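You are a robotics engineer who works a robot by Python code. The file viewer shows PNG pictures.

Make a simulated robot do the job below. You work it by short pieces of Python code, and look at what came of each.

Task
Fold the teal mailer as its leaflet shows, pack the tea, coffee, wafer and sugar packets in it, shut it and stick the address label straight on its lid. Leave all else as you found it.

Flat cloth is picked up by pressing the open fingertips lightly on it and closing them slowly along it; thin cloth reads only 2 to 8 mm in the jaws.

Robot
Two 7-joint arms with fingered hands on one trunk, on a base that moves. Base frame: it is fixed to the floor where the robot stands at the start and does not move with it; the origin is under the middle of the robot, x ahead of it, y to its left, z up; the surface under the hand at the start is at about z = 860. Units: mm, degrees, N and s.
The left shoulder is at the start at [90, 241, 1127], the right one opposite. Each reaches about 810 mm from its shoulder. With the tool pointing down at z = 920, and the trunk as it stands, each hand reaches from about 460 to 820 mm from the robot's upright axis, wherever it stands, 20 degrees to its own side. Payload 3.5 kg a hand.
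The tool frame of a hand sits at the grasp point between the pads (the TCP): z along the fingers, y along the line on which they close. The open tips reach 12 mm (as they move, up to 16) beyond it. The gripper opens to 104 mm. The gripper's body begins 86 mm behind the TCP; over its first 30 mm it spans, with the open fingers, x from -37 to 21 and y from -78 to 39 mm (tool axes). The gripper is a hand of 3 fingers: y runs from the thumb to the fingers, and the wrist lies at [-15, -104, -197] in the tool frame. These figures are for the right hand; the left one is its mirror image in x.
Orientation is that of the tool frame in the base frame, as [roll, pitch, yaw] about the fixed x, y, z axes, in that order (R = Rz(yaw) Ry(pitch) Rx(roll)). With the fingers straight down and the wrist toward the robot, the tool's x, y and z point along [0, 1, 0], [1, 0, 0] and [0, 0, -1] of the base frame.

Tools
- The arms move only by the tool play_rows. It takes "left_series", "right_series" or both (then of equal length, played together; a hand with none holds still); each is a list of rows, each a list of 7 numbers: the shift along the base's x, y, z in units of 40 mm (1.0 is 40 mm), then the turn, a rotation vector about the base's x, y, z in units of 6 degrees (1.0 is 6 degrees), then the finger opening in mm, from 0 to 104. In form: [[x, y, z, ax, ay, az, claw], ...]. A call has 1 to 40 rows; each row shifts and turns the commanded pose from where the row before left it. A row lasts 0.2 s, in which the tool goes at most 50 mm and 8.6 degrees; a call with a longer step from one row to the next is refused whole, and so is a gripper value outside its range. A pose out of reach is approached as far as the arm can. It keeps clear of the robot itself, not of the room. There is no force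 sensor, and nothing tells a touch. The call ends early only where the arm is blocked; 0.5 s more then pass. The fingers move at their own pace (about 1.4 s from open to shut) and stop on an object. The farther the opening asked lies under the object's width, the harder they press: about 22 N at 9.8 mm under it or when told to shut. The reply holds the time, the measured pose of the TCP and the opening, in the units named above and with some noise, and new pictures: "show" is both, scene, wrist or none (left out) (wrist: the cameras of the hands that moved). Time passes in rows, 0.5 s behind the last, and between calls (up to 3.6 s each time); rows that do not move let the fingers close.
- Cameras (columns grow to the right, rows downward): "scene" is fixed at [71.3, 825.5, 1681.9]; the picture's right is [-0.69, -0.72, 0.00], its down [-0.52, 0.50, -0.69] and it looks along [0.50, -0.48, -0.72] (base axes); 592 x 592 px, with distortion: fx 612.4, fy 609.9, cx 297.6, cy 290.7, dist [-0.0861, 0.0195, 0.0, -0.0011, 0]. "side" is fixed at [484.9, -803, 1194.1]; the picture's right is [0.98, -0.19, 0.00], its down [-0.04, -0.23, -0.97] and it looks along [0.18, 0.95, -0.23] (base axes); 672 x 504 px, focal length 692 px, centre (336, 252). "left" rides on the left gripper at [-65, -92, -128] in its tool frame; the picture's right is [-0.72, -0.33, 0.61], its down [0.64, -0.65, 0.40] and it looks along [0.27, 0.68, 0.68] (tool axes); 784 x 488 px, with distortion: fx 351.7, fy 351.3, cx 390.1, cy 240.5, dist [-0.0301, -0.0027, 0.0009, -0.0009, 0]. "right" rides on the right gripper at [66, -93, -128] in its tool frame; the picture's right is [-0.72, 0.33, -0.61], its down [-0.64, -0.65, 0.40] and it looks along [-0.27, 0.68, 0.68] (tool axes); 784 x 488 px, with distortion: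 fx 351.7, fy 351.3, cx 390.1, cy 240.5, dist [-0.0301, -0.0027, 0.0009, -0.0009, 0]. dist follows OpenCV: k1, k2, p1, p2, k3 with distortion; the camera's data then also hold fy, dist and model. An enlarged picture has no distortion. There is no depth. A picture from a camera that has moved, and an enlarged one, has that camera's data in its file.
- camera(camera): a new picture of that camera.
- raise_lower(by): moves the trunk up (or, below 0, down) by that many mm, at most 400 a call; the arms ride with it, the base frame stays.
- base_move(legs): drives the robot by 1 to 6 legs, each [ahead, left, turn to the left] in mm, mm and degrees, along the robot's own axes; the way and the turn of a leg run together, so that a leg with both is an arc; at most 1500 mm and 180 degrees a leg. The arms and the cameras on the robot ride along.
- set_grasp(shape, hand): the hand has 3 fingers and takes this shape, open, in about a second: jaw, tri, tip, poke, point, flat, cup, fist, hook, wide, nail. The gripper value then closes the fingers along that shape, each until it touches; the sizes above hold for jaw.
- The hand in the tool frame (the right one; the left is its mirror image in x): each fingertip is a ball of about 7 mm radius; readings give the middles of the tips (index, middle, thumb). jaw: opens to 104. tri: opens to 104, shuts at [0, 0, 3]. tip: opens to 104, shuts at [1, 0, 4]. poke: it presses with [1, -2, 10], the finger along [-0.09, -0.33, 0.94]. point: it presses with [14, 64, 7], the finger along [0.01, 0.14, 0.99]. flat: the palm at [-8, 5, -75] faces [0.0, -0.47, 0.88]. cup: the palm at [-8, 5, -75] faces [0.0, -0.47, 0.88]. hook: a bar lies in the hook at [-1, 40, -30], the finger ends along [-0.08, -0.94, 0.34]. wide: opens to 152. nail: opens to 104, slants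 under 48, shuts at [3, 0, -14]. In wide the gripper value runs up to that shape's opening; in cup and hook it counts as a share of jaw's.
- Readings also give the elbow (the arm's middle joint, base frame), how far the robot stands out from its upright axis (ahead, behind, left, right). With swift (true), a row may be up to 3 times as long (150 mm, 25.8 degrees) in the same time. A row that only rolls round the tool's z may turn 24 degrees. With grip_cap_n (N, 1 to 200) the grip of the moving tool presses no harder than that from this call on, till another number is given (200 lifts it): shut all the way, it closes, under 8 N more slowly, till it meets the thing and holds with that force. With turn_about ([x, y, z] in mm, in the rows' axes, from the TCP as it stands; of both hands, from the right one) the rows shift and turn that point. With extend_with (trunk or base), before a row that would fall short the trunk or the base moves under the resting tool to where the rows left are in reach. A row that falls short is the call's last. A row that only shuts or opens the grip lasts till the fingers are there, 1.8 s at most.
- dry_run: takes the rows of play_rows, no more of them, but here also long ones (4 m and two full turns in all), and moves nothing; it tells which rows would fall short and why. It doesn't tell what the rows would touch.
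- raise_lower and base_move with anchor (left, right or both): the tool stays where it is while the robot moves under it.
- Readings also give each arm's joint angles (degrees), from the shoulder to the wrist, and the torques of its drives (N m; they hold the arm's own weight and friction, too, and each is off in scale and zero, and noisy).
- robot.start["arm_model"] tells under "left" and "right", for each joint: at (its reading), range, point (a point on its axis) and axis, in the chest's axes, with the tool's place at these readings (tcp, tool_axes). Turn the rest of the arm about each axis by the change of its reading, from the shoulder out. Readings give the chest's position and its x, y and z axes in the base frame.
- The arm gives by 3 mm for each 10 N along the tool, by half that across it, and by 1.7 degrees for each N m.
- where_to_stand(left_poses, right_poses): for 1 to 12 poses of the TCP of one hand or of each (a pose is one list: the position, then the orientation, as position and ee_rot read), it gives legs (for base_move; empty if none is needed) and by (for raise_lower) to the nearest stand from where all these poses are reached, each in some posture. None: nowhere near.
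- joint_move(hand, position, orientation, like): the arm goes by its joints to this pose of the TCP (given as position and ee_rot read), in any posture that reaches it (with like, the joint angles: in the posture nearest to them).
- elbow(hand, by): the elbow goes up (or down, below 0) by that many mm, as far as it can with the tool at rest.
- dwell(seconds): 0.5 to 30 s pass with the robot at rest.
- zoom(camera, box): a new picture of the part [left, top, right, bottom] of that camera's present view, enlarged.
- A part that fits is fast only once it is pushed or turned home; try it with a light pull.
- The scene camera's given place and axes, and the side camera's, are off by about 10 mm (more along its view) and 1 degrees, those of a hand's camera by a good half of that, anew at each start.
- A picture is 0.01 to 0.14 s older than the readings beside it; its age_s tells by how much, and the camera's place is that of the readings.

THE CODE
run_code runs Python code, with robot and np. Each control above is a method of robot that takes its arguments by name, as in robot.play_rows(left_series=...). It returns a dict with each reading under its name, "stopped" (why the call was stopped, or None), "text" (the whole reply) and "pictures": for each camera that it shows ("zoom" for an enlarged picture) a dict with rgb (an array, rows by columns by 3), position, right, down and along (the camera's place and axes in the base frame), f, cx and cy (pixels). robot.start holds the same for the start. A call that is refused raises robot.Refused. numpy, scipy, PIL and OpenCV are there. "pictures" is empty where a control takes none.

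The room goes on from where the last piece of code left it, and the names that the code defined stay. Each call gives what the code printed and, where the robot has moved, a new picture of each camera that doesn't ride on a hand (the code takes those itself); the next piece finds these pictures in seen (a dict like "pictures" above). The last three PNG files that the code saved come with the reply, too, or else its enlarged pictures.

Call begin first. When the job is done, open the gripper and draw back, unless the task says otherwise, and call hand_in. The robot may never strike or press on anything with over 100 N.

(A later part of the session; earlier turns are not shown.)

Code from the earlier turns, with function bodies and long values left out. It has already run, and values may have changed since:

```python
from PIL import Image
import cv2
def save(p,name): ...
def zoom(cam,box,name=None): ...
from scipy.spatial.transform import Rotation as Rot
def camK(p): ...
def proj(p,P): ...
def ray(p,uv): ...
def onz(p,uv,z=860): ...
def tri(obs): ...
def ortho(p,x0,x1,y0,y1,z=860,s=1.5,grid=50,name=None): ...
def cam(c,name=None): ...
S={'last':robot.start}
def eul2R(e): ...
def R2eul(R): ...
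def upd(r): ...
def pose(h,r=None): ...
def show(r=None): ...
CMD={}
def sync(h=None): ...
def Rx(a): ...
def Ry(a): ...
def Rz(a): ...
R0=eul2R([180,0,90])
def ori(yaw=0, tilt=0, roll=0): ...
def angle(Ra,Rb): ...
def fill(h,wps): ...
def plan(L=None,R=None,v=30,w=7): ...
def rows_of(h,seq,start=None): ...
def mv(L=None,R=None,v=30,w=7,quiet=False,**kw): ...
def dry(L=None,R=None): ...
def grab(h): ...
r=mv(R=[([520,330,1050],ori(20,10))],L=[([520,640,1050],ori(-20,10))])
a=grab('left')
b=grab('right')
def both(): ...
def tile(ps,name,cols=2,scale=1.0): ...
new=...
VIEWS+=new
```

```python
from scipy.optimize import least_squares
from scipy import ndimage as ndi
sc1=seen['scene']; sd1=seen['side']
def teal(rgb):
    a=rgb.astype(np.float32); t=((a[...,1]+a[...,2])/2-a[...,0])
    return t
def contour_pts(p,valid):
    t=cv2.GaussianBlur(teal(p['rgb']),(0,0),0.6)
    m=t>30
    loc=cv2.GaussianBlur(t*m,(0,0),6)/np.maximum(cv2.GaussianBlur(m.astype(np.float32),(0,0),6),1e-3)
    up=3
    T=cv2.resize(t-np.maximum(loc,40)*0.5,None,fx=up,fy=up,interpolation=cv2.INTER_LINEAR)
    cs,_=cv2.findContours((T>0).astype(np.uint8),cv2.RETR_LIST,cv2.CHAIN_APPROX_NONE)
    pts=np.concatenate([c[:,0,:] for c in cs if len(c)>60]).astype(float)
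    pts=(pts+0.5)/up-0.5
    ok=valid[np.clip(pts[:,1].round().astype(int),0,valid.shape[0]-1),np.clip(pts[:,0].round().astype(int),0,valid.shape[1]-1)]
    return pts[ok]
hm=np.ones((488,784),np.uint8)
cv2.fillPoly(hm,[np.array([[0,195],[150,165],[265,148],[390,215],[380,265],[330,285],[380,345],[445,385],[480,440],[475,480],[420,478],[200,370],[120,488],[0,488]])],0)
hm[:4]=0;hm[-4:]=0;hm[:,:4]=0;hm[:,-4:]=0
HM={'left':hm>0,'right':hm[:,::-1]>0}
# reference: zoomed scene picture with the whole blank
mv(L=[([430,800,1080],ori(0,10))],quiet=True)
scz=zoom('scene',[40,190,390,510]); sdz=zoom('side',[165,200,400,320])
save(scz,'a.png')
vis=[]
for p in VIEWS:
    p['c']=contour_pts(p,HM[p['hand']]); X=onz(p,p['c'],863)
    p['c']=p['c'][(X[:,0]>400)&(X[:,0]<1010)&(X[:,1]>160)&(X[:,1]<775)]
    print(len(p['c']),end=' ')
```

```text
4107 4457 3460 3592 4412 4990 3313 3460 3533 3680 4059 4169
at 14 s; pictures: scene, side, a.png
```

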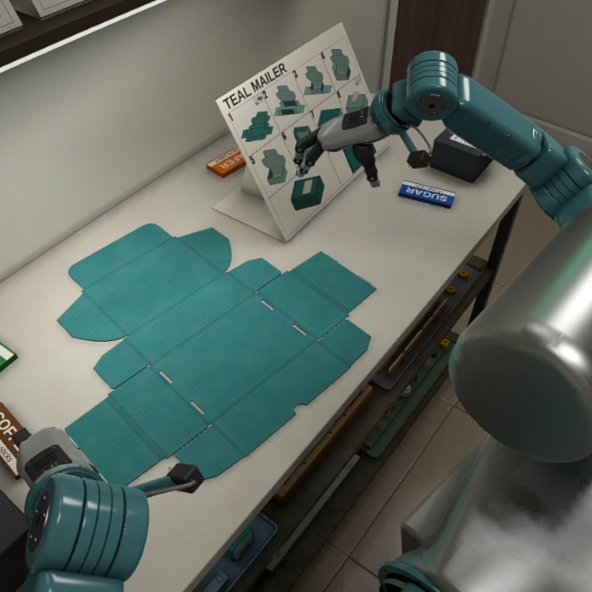

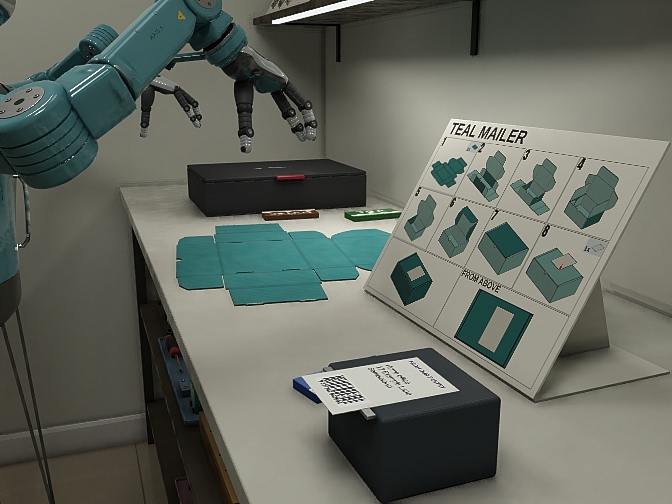

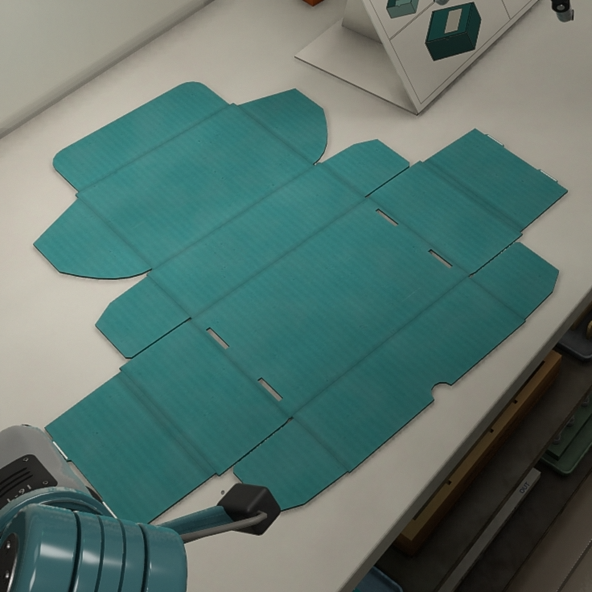

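```python
from scipy.spatial import cKDTree
mv(L=[([400,900,1100],ori(20,25))],quiet=True)
scz=zoom('scene',[40,190,390,510])
def inside(X): return (X[:,0]>400)&(X[:,0]<1010)&(X[:,1]>160)&(X[:,1]<775)
for p in (scz,sdz):
    v=np.ones(p['rgb'].shape[:2],bool); v[:4]=0; v[-4:]=0; v[:,:4]=0; v[:,-4:]=0
    p['c']=contour_pts(p,v); X=onz(p,p['c'],863); p['c']=p['c'][inside(X)]
scz['hand']='scene'; sdz['hand']='side'
sdz['c']=sdz['c'][sdz['c'][:,0]<540]
CAL={k:np.zeros(6) for k in ('left','right','scene','side')}
def fix(p,name=None,x=None):
    name=name or p['hand']; x=CAL[name] if x is None else x
    q=dict(p); R=np.array([p['right'],p['down'],p['along']],float)
    q['position']=np.array(p['position'],float)+R.T@x[:3]
    R2=Rot.from_rotvec(np.radians(x[3:6])).as_matrix()@R
    q['right'],q['down'],q['along']=R2
    return q
names=['left','right','scene','side']
OBS=VIEWS+[sdz]
def unpack(x):
    cal={n:x[6*i:6*i+6] for i,n in enumerate(names)}; return cal,x[24],x[25:].reshape(-1,6)
x=np.zeros(25+6*len(VIEWS)); x[24]=863
refc=scz['c'][::2]
for it,thr in enumerate([40,30,20,12,8,5,4,3,3,2.5,2.5,2]):
    cal,h,dv=unpack(x)
    Xr=onz(fix(scz,x=cal['scene']),refc,h)[:,:2]; T=cKDTree(Xr)
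    _,nb=T.query(Xr,k=9); N=np.array([np.linalg.svd(Xr[i]-Xr[i].mean(0))[2][1] for i in nb])
    M=[]
    for k,p in enumerate(OBS):
        c=p['c'][::8]; xx=cal[p['hand']]+(dv[k] if k<len(dv) else 0)
        X=onz(fix(p,x=xx),c,h)[:,:2]; d,i=T.query(X); ok=d<thr; M.append((c[ok],i[ok]))
    def res(x):
        cal,h,dv=unpack(x); Xr=onz(fix(scz,x=cal['scene']),refc,h)[:,:2]; out=[]
        for k,(p,(c,i)) in enumerate(zip(OBS,M)):
            xx=cal[p['hand']]+(dv[k] if k<len(dv) else 0)
            X=onz(fix(p,x=xx),c,h)[:,:2]; out.append(((X-Xr[i])*N[i]).sum(1)/(3 if k<len(dv) else 6))
        pr=[cal['left']/[5,5,5,.5,.5,.5],cal['right']/[5,5,5,.5,.5,.5],cal['scene']/[10,10,20,1,1,1],cal['side']/[10,10,20,1,1,1],[(h-863)/5],(dv/[.7,.7,.7,.15,.15,.15]).ravel()]
        return np.concatenate(out+pr)
    s=least_squares(res,x,loss='soft_l1',max_nfev=4); x=s.x
    print(thr,sum(len(m[0]) for m in M),round(s.cost,1),round(x[24],1))
cal,h,dv=unpack(x)
np.set_printoptions(precision=2); print(cal,h); print(dv); np.set_printoptions(precision=1)
CAL.update({k:v.copy() for k,v in cal.items()}); HB=h
ortho(fix(scz),400,1010,160,780,z=h,s=1.8,grid=20,name='a.png')
```

```text
40 5543 20189.4 863.0
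30 4988 14725.2 863.0
20 4154 9161.5 863.0
12 2783 3633.6 863.0
8 1794 1129.8 862.2
5 2290 411.3 861.6
4 2479 248.7 863.6
3 2646 143.5 862.7
3 3180 126.1 863.9
2.5 3377 85.9 863.5
2.5 3480 77.6 863.1
2 3451 57.5 863.1
{'left': array([ 2.2 , -4.19, -2.11, -0.25,  0.1 , -0.45]), 'right': array([ 14.88,  -2.87, -10.33,   0.07,   1.18,   0.16]), 'scene': array([ 2.05,  3.95,  4.64,  0.2 , -0.24,  0.13]), 'side': array([ 0.44, -1.58,  5.7 ,  0.16,  0.32, -0.11])} 863.0563857520152
[[ 0.31  0.05  0.23 -0.01 -0.01 -0.06]
 [ 0.05  0.02 -0.27 -0.03  0.09 -0.03]
 [ 0.56 -0.39 -0.61 -0.05 -0.15  0.11]
 [ 0.57  0.49 -0.23  0.45 -0.12  0.06]
 [-0.2   0.43 -0.03  0.03  0.03 -0.07]
 [ 0.35 -0.34  1.76 -0.26 -0.35  0.09]
 [-1.12 -0.62  0.28 -0.02  0.07 -0.01]
 [-1.72  0.09  0.09  0.03  0.11  0.07]
 [ 0.54  0.31  0.09  0.   -0.   -0.01]
 [-0.05  0.08 -0.3   0.19  0.08 -0.05]
 [-0.36  0.04 -0.13  0.03  0.03  0.01]
 [-0.01 -0.37 -0.08 -0.23  0.04 -0.15]]
at 15 s; pictures: scene, side, a.png
```

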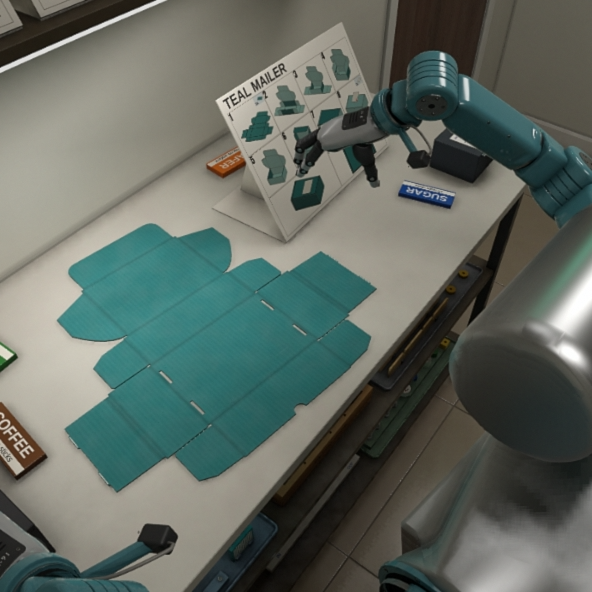

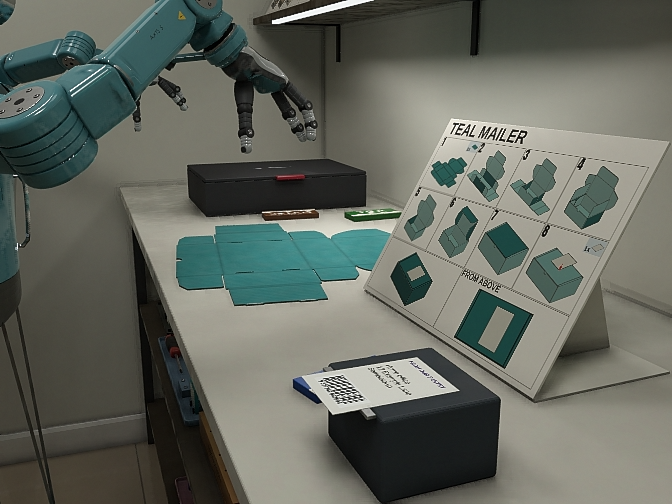

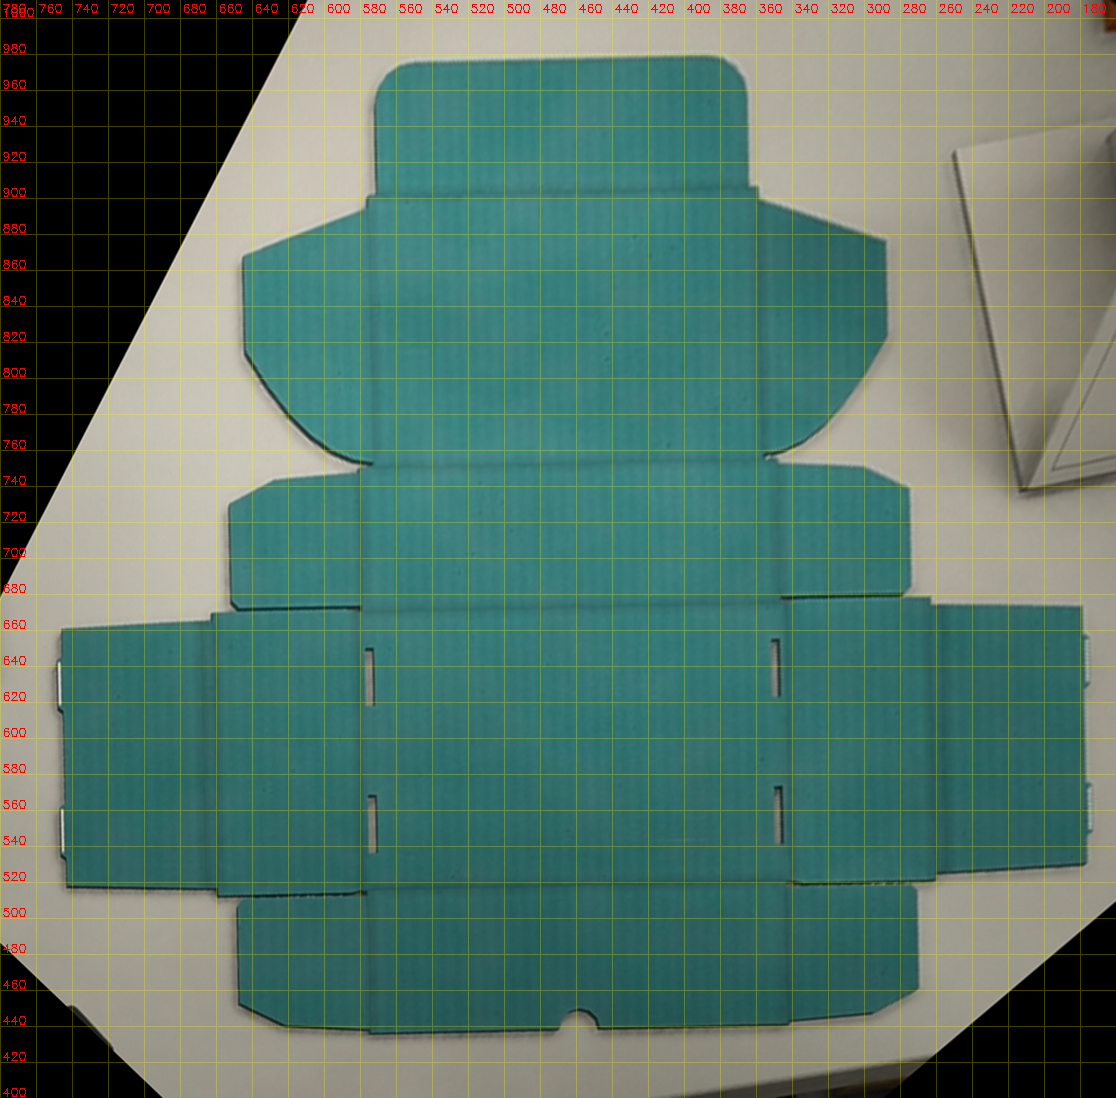

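```python
for it,thr in enumerate([20,15,10,8,6,5,4,3,3,2.5,2,2]):
    cal,h,dv=unpack(x)
    Xr=onz(fix(scz,x=cal['scene']),refc,h)[:,:2]; T=cKDTree(Xr)
    _,nb=T.query(Xr,k=9); N=np.array([np.linalg.svd(Xr[i]-Xr[i].mean(0))[2][1] for i in nb])
    M=[]
    for k,p in enumerate(OBS):
        c=p['c'][::8]; xx=cal[p['hand']]+(dv[k] if k<len(dv) else 0)
        X=onz(fix(p,x=xx),c,h)[:,:2]; d,i=T.query(X); ok=d<thr; M.append((c[ok],i[ok]))
    x0=x.copy()
    s=least_squares(lambda d:res(x0+d),np.zeros_like(x),loss='soft_l1',max_nfev=10); x=x0+s.x
    print(thr,[len(m[0]) for m in M],round(s.cost,1),round(x[24],1))
cal,h,dv=unpack(x)
np.set_printoptions(precision=2); print(cal,h); print(dv); np.set_printoptions(precision=1)
CAL.update({k:v.copy() for k,v in cal.items()}); HB=h
im=ortho(fix(scz),400,1010,160,780,z=h,s=1.8,grid=20)
for p in OBS:
    X=onz(fix(p),p['c'][::4],h)
    col={'left':(255,0,0),'right':(255,255,0),'side':(255,0,255)}[p['hand']]
    for a in X:
        r_,c_=int((1010-a[0])*1.8),int((780-a[1])*1.8)
        if 0<=r_<im.shape[0] and 0<=c_<im.shape[1]: im[r_,c_]=col
Image.fromarray(im).save('a.png')
```

```text
20 [438, 409, 389, 350, 501, 549, 355, 318, 397, 331, 471, 444, 160] 1472.9 874.8
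15 [436, 435, 387, 403, 496, 545, 351, 351, 393, 398, 470, 475, 166] 585.7 868.8
10 [430, 426, 382, 393, 491, 537, 345, 341, 388, 389, 466, 468, 130] 224.5 864.6
8 [428, 426, 379, 388, 489, 533, 341, 337, 386, 386, 462, 466, 120] 137.2 864.5
6 [427, 424, 378, 386, 487, 530, 339, 332, 384, 384, 460, 464, 103] 88.6 864.5
5 [426, 424, 377, 384, 486, 529, 337, 332, 383, 381, 458, 462, 95] 68.1 864.5
4 [425, 422, 377, 383, 485, 528, 337, 332, 382, 380, 458, 461, 79] 55.6 864.4
3 [424, 422, 375, 380, 484, 524, 335, 332, 382, 378, 456, 460, 66] 43.8 864.4
3 [424, 422, 375, 380, 484, 524, 335, 332, 382, 378, 456, 460, 65] 43.7 864.4
2.5 [424, 422, 375, 380, 484, 524, 335, 332, 380, 378, 456, 460, 61] 42.5 864.4
2 [423, 420, 375, 380, 481, 521, 333, 332, 380, 377, 456, 458, 55] 38.6 864.4
2 [423, 420, 375, 380, 481, 521, 333, 332, 380, 377, 456, 458, 51] 38.0 864.4
{'left': array([ 1.57, -1.86, -1.76, -0.23,  0.  , -0.57]), 'right': array([ 8.08, -7.25, -7.54, -0.49, -0.03,  0.18]), 'scene': array([-1.26,  3.63,  9.33,  0.41, -0.31,  0.08]), 'side': array([-0.87,  3.62, 34.41,  0.37, -0.06, -0.85])} 864.3996833385281
[[ 0.05  0.1   0.39  0.01  0.02 -0.07]
 [-0.03  0.53 -0.29  0.02  0.03  0.04]
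 [ 0.45 -0.44  0.06 -0.01 -0.06  0.06]
 [ 0.29 -0.15  0.17 -0.01 -0.02  0.01]
 [ 0.25  0.24 -0.32 -0.02 -0.05 -0.03]
 [-0.89  0.17  0.2   0.04  0.12  0.08]
 [-0.79 -0.17 -0.11  0.    0.06 -0.02]
 [-0.05 -0.02  0.02  0.01  0.01  0.01]
 [-0.33  0.29  0.09  0.01  0.08  0.  ]
 [ 0.5  -0.31 -0.21 -0.05 -0.05 -0.02]
 [ 0.2  -0.09 -0.12 -0.   -0.05  0.02]
 [ 0.03 -0.24  0.02 -0.05 -0.06 -0.11]]
at 15 s; pictures: a.png
```

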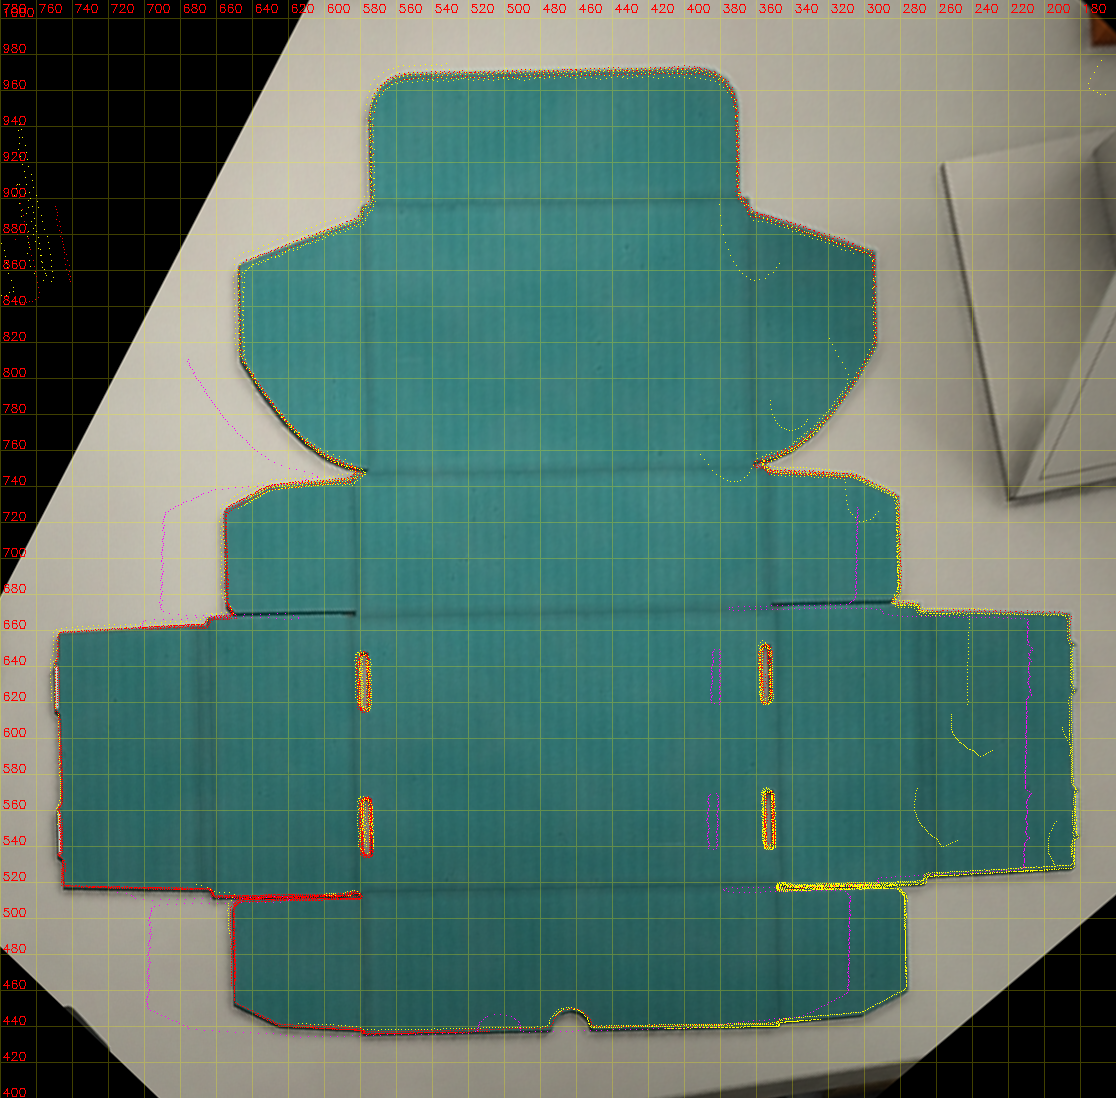

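```python
Xr=onz(fix(scz),refc,HB)[:,:2]; T=cKDTree(Xr)
_,nb=T.query(Xr,k=9); N=np.array([np.linalg.svd(Xr[i]-Xr[i].mean(0))[2][1] for i in nb])
xs=np.array([0,0,0,0,0,0.]); best=None
for a in np.arange(-1.5,1.5,0.1):
    for b in np.arange(-1.5,1.5,0.2):
        X=onz(fix(sdz,x=np.array([0,0,0,a,b,0])),sdz['c'][::10],HB)[:,:2]; d,_=T.query(X); c=np.minimum(d,10).mean()
        if best is None or c<best[0]: best=(c,a,b)
print(best); xs[3:5]=best[1:]
for thr in [15,10,8,6,5,4,3,3]:
    c=sdz['c'][::3]; X=onz(fix(sdz,x=xs),c,HB)[:,:2]; d,i=T.query(X); ok=d<thr; c=c[ok]; i=i[ok]
    f=lambda d: np.r_[((onz(fix(sdz,x=xs+d),c,HB)[:,:2]-Xr[i])*N[i]).sum(1)/5,(xs+d)/[10,10,20,1,1,1]]
    xs=xs+least_squares(f,np.zeros(6),loss='soft_l1').x
print(xs,ok.mean()); CAL['side']=xs
BOX={'o':np.array([593.5,467.5,HB-3]),'yaw':1.1}
def B(u,v=None,w=None):
    P=np.array([u,v,w],float) if v is not None else np.array(u,float)
    return BOX['o']+P@Rz(BOX['yaw']).T
def toB(P): return (np.array(P,float)-BOX['o'])@Rz(BOX['yaw'])
def orthoB(p,u0,u1,v0,v1,w=3,s=2,grid=20,name=None):
    q=dict(p); Rb=Rz(BOX['yaw'])
    q['position']=toB(p['position'])
    for k in ('right','down','along'): q[k]=np.array(p[k])@Rb
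    return ortho(q,u0,u1,v0,v1,z=w,s=s,grid=grid,name=name)
orthoB(fix(scz),-170,170,-300,300,s=2.5,grid=10,name='a.png')
orthoB(fix(scz),140,390,-200,200,s=2.5,grid=10,name='b.png')
def tips(h,r=None):
    r=r or S['last']; P,R=pose(h,r); return P+np.array(r[h+'_fingertips'])@R.T
def mark(p,P,rad=7,col=(255,0,0),im=None):
    im=np.ascontiguousarray(p['rgb'].copy()) if im is None else im
    for X in np.atleast_2d(P):
        uv=proj(p,X)[0]; d=np.dot(X-p['position'],p['along'])
        if abs(uv[0])<5000: cv2.circle(im,(int(round(uv[0])),int(round(uv[1]))),max(2,int(rad*p['f']/d)),col,1)
    return im
a,b=both()
ims=[mark(fix(a),tips('left')),mark(fix(b),tips('right')),mark(fix(seen['side'],'side'),np.r_[tips('left'),tips('right')]),mark(fix(seen['scene'],'scene'),tips('right'))]
tile(ims,'c.png')
```

```text
(np.float64(3.1923258061853392), np.float64(0.800000000000002), np.float64(-0.30000000000000027))
[-0.9  1.   3.8  0.7 -0.4 -0.1] 0.8536585365853658
at 15 s; pictures: a.png, b.png, c.png
```

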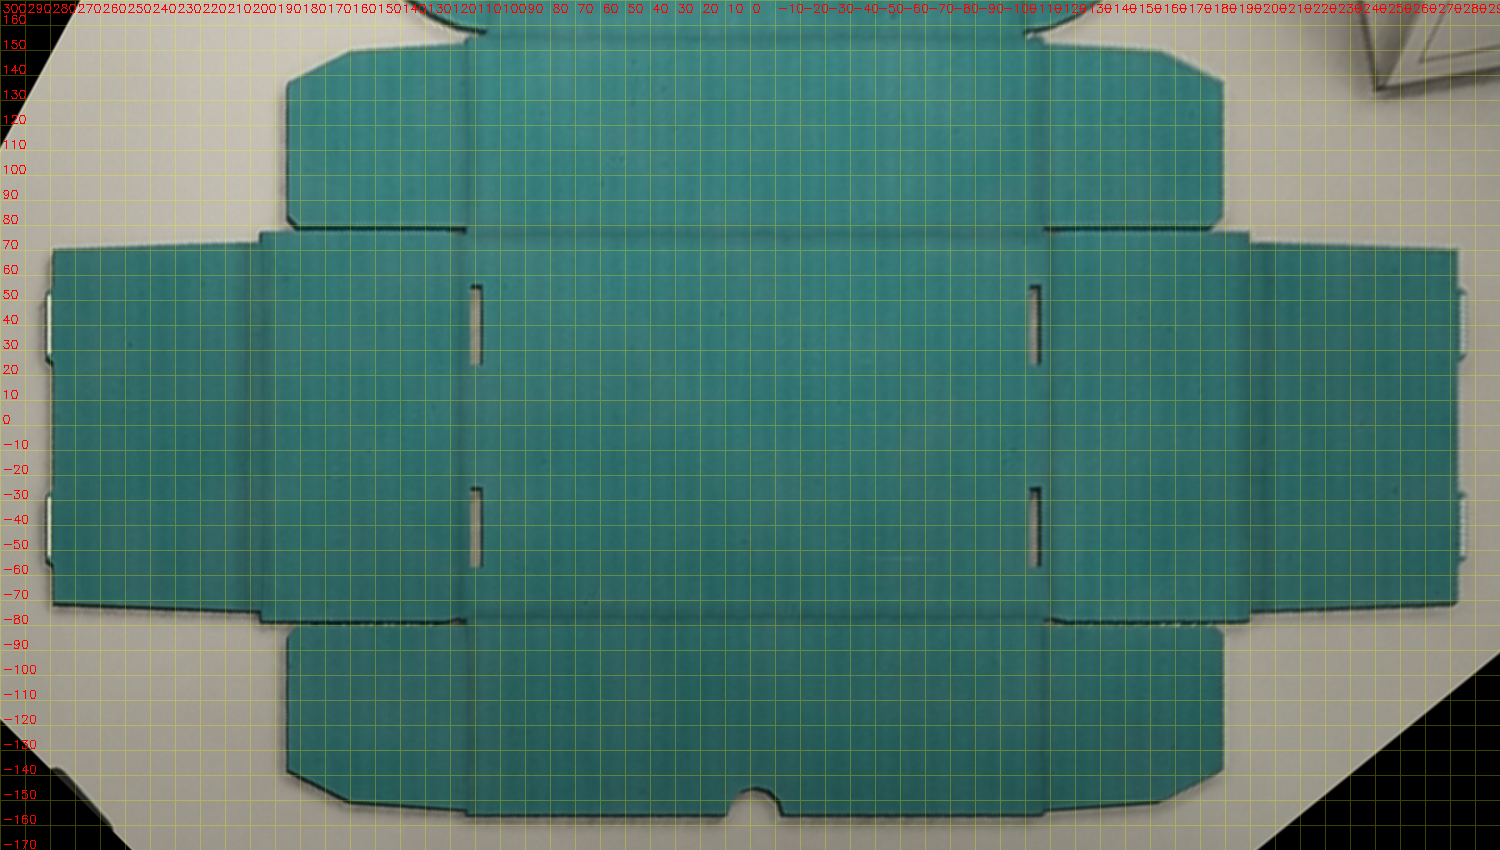

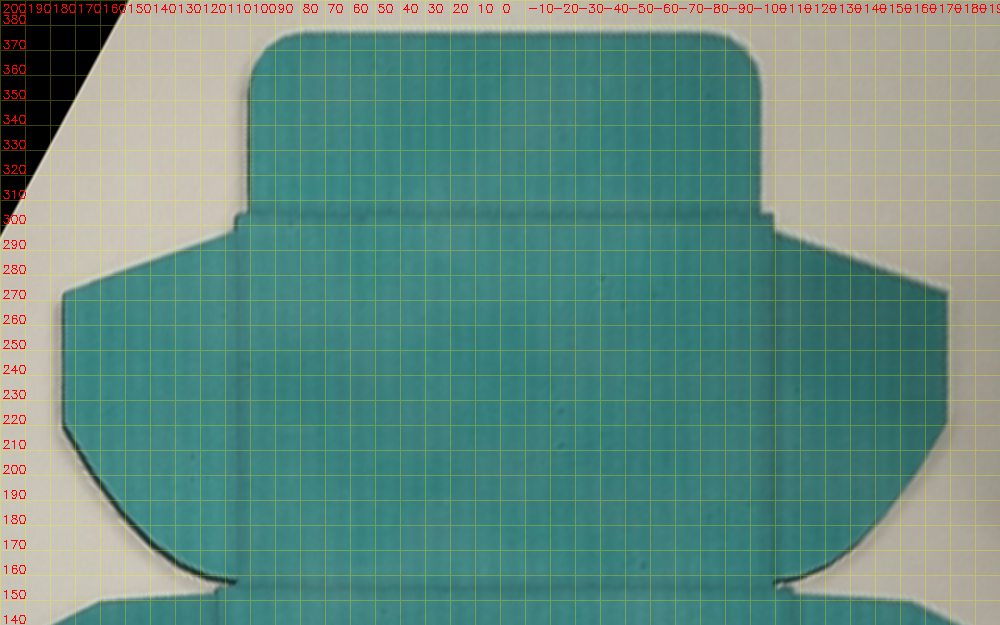

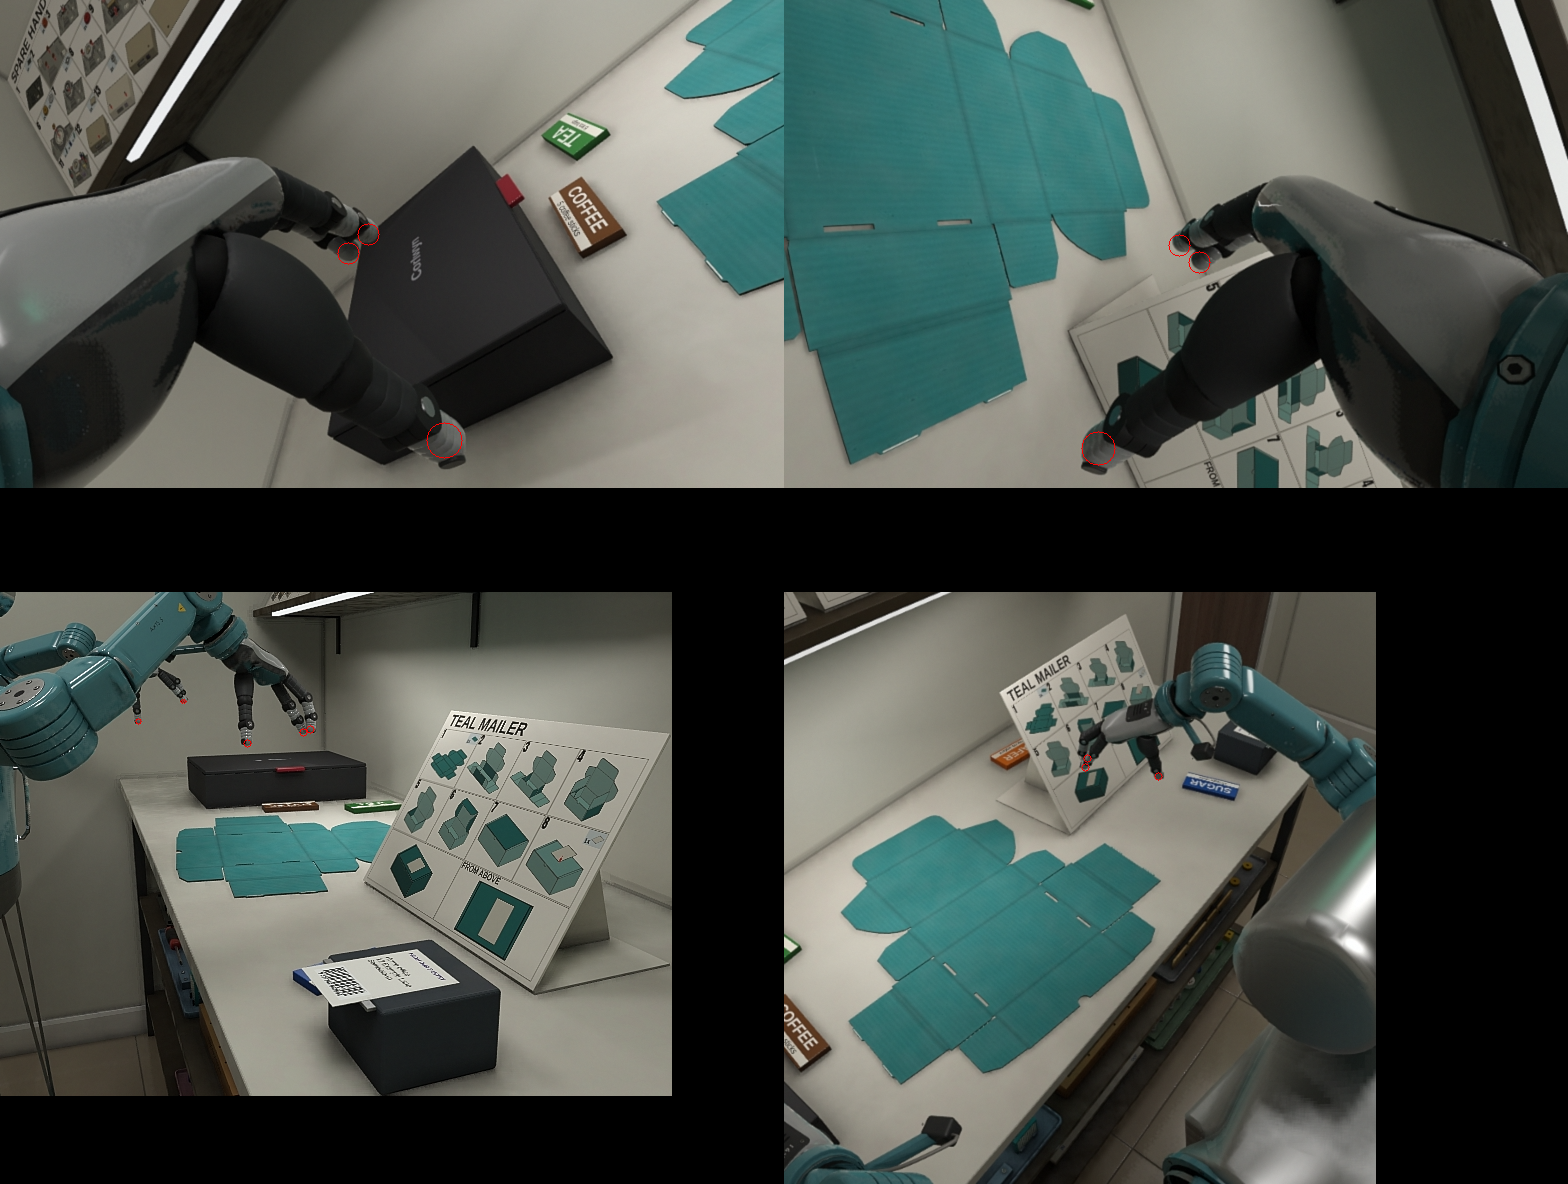

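```python
BOX['o']=np.array([593.2,465.5,861.0])
def shape(h,s):
    r=upd(robot.set_grasp(shape=s,hand=h)); CMD[h]['g']={'wide':152.}.get(s,104.); return r
def zoomat(camn,P,half,name=None):
    p=fix(sc1 if camn=='scene' else sd1,camn) if camn in('scene','side') else fix(grab(camn))
    uv=proj(p,P)[0]; d=np.dot(np.array(P)-p['position'],p['along']); r=half*p['f']/d
    H,W=p['rgb'].shape[:2]
    box=[int(max(0,uv[0]-r)),int(max(0,uv[1]-r*H/W)),int(min(W,uv[0]+r)),int(min(H,uv[1]+r*H/W))]
    z=zoom(camn,box); z['hand']=camn; z=fix(z)
    if name: save(z,name)
    return z
mv(R=[([600,230,960],ori(0,0))])
ims=[]
for s_,g in [('jaw',104),('jaw',0),('nail',104),('nail',40),('nail',0),('poke',None),('point',None),('tip',0),('flat',None)]:
    if S['last']['right_shape']!=s_: shape('right',s_)
    if g is not None and g!=CMD['right']['g']: mv(R=[(None,None,g)],quiet=True)
    print(s_,g,S['last']['right_finger_gap'],S['last']['right_fingertips'],S['last']['right_position'])
    ims.append(zoomat('side',CMD['right']['p']+[-10,0,60],150))
tile(ims,'a.png',cols=3,scale=0.8)
```

```text
right [600.  228.7 956.5] err [ 0.  -1.3 -3.5] aerr 0.1 gap 103.9 q [82.0, 45.0, -58.9, 103.0, 51.5, -85.5, 48.4]
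jaw 104 103.9 [[6.0, 58.0, 4.0], [-11.1, 58.5, 3.7], [-0.1, -58.8, 2.6]] [600.0, 228.7, 956.5]
jaw 0 0.0 [[6.1, 3.6, 4.0], [-11.3, 1.4, 2.6], [-0.1, -5.6, 2.3]] [600.3, 228.7, 956.9]
nail 104 95.5 [[2.6, 51.5, 4.4], [-9.1, -4.1, -45.7], [-0.3, -54.2, 2.9]] [600.2, 228.7, 956.9]
nail 40 41.9 [[1.2, 27.4, -13.9], [-8.6, -4.1, -46.5], [1.5, -28.0, -14.4]] [600.3, 228.7, 956.9]
nail 0 0.0 [[3.3, 4.2, -12.7], [-9.0, -3.8, -47.5], [2.0, -6.8, -13.8]] [600.3, 228.7, 956.9]
poke None 0.0 [[1.6, 5.9, 5.2], [-9.2, -3.6, -41.9], [10.8, 1.7, -39.4]] [600.2, 228.7, 956.9]
point None 0.0 [[13.8, 67.7, -2.0], [-9.9, -7.9, -52.3], [19.3, 34.2, -26.9]] [600.2, 228.7, 956.9]
tip 0 0.4 [[1.8, 3.6, 4.1], [-9.1, -4.6, -46.9], [-0.1, -9.6, 4.5]] [600.3, 228.7, 956.9]
flat None 96.2 [[9.1, 91.0, -19.0], [-10.9, 101.7, -14.6], [45.3, 52.6, -44.5]] [600.3, 228.7, 956.9]
at 36 s; pictures: scene, side, a.png
```

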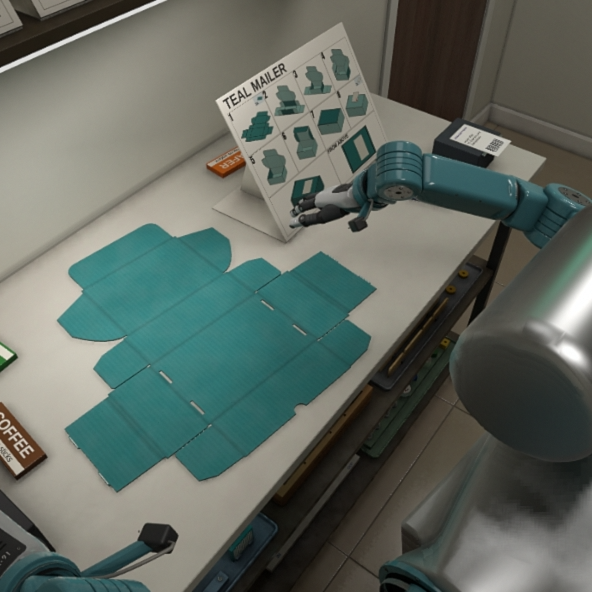

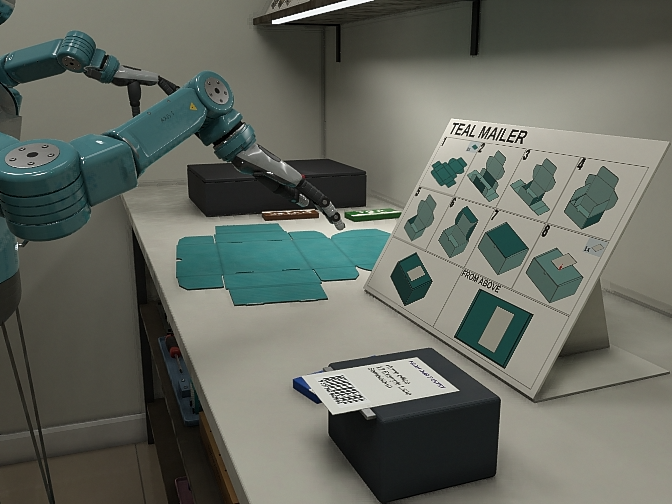

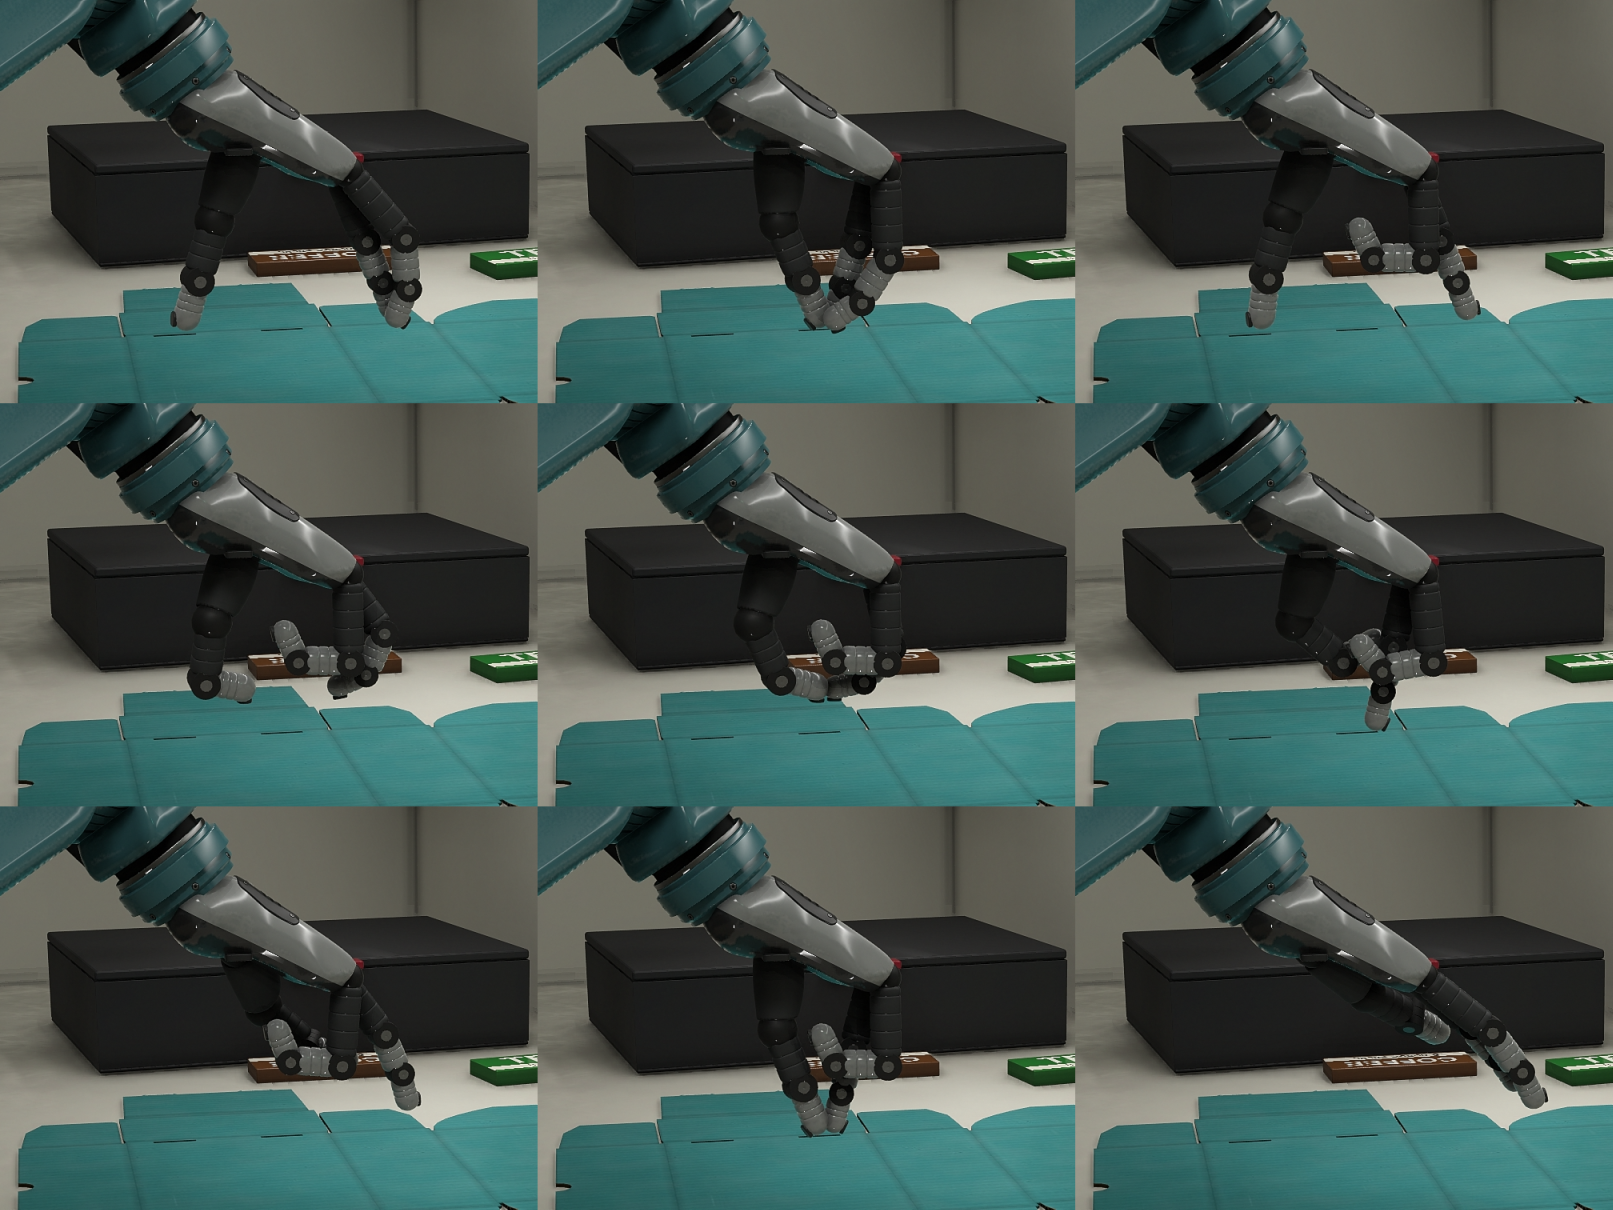

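```python
def loc(h,i): return np.array(S['last'][h+'_fingertips'][i],float)
def at(X,R,l): return np.array(X,float)-R@np.array(l,float)
def bori(yaw=0,tilt=0,roll=0): return ori(yaw+BOX['yaw'],tilt,roll)
def go(L=None,R=None,**kw):
    # free-air move: start from the measured pose
    for h,x in (('left',L),('right',R)):
        if x is not None: sync(h)
    return mv(L,R,**kw)
shape('right','nail'); shape('left','poke')
print(S['last']['left_fingertips'],S['last']['left_finger_gap'])
Rl=bori(-60,0); PK={'left':loc('left',0),'right':np.array([1.6,5.9,5.2])}
L=[(at(B(0,150,200),Rl,PK['left']),Rl),(at(B(-10,60,40),Rl,PK['left']),Rl)]
print(dry(L=L))
go(L=L,R=[([480,250,980],bori(10,0),42)])
go(L=[(at(B(-10,60,20),Rl,PK['left']),Rl)])
for w in [14,12,10,8,6,4]:
    mv(L=[(at(B(-10,60,w),Rl,PK['left']),Rl)],quiet=True)
    print(w,toB(tips('left')[0]),pose('left')[0]-CMD['left']['p'],loc('left',0),S['last']['left_joint torques'])
```

```text
[[-2.4, 4.0, 4.1], [9.1, -2.6, -42.1], [-11.0, 2.6, -37.4]] 0.0
every row is in reach
left fingertips at the last pose, as now bent (base frame): [[587.0, 512.0, 899.0], [597.0, 520.0, 949.0], [583.0, 511.0, 942.0]]
left [583.9 527.7 905.6] err [ 1.9 -2.3  0.5] aerr 0.3 gap 0.0 q [77.1, 27.7, -58.0, 88.3, 71.8, -71.3, -7.4]
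right [480.4 249.2 981.5] err [ 0.4 -0.8  1.5] aerr 0.2 gap 41.6 q [79.4, 56.1, -52.7, 130.5, 61.7, -90.9, 53.2]
left [581.5 529.8 884.2] err [-0.5 -0.2 -0.9] aerr 0.5 gap 0.0 q [75.0, 27.9, -58.8, 88.2, 70.6, -69.7, -8.5]
14 [-14.3  63.5  14.8] [-1.2 -0.5 -0.1] [-3.1 -0.9  3.2] [15.7, 2.03, 7.21, 1.92, 0.13, 0.8, 0.15]
12 [-13.3  64.7  13.2] [-0.2  0.7  0.3] [-3.1 -0.9  3.2] [15.67, 1.24, 6.82, 1.43, 0.15, 0.77, 0.17]
10 [-13.2  64.4  11.3] [-0.1  0.5  0.4] [-3.1 -0.9  3.2] [15.66, 1.35, 7.17, 1.53, 0.16, 0.77, 0.1]
8 [-14.1  63.3   8.9] [-1.  -0.7  0. ] [-3.1 -0.9  3.2] [15.09, 1.27, 6.41, 1.41, 0.18, 0.5, 0.14]
6 [-13.8  65.3  10.9] [-1.3 -0.3  2.6] [-1.8 -2.   1.8] [13.8, 1.42, 5.36, 0.65, 0.11, 0.22, 0.07]
4 [-13.6  64.5  10.6] [-1.1 -0.6  4.4] [-2.  -1.6  1.9] [12.02, 1.28, 4.66, 0.43, 0.11, 0.14, 0.1]
at 48 s; pictures: scene, side
```

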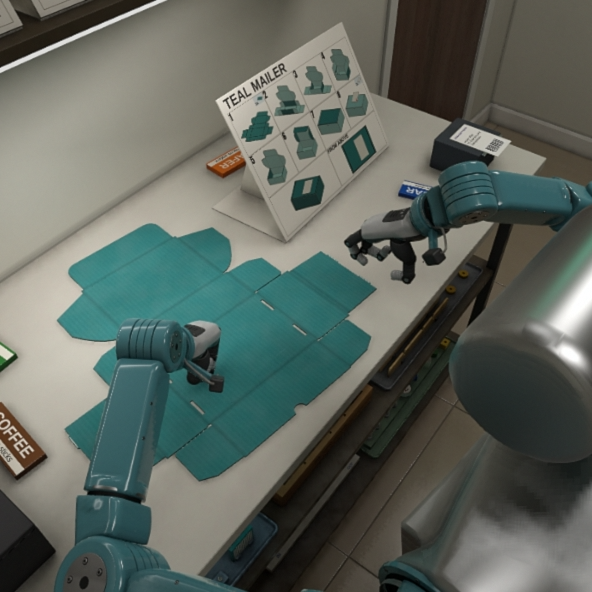

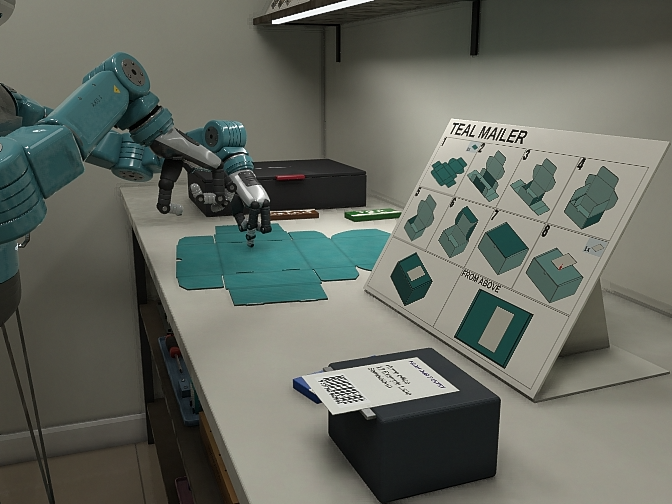

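```python
Rr=bori(10,6); TH=loc('right',2); print(S['last']['right_fingertips'])
R=[(at(B(-175,-50,60),Rr,TH),Rr),(at(B(-175,-50,20),Rr,TH),Rr)]
print(dry(R=R))
go(R=R)
go(R=[(at(B(-175,-50,16),Rr,TH),Rr)])
print(toB(tips('right')))
zoomat('side',tips('right')[2]+[20,0,10],70,'a.png')
zoomat('right',tips('right')[2],50,'b.png')
save(grab('left'),'c.png')
```

```text
[[0.7, 28.1, -13.2], [-8.4, -3.8, -47.0], [1.4, -29.1, -14.8]]
every row is in reach
right fingertips at the last pose, as now bent (base frame): [[476.0, 423.0, 887.0], [443.0, 407.0, 917.0], [420.0, 412.0, 883.0]]
right [448.2 418.7 868.9] err [-1.2  2.1 -0.4] aerr 0.4 gap 41.6 q [71.5, 27.2, -77.6, 130.3, 24.9, -97.9, 76.8]
right [448.1 416.  866. ] err [-1.3 -0.6  0.7] aerr 0.4 gap 41.6 q [71.2, 27.6, -78.2, 130.2, 24.0, -97.5, 76.6]
[[-120.1  -41.3   21.2]
 [-153.4  -56.4   51.3]
 [-176.4  -50.6   16.5]]
at 51 s; pictures: scene, side, a.png, b.png, c.png
```

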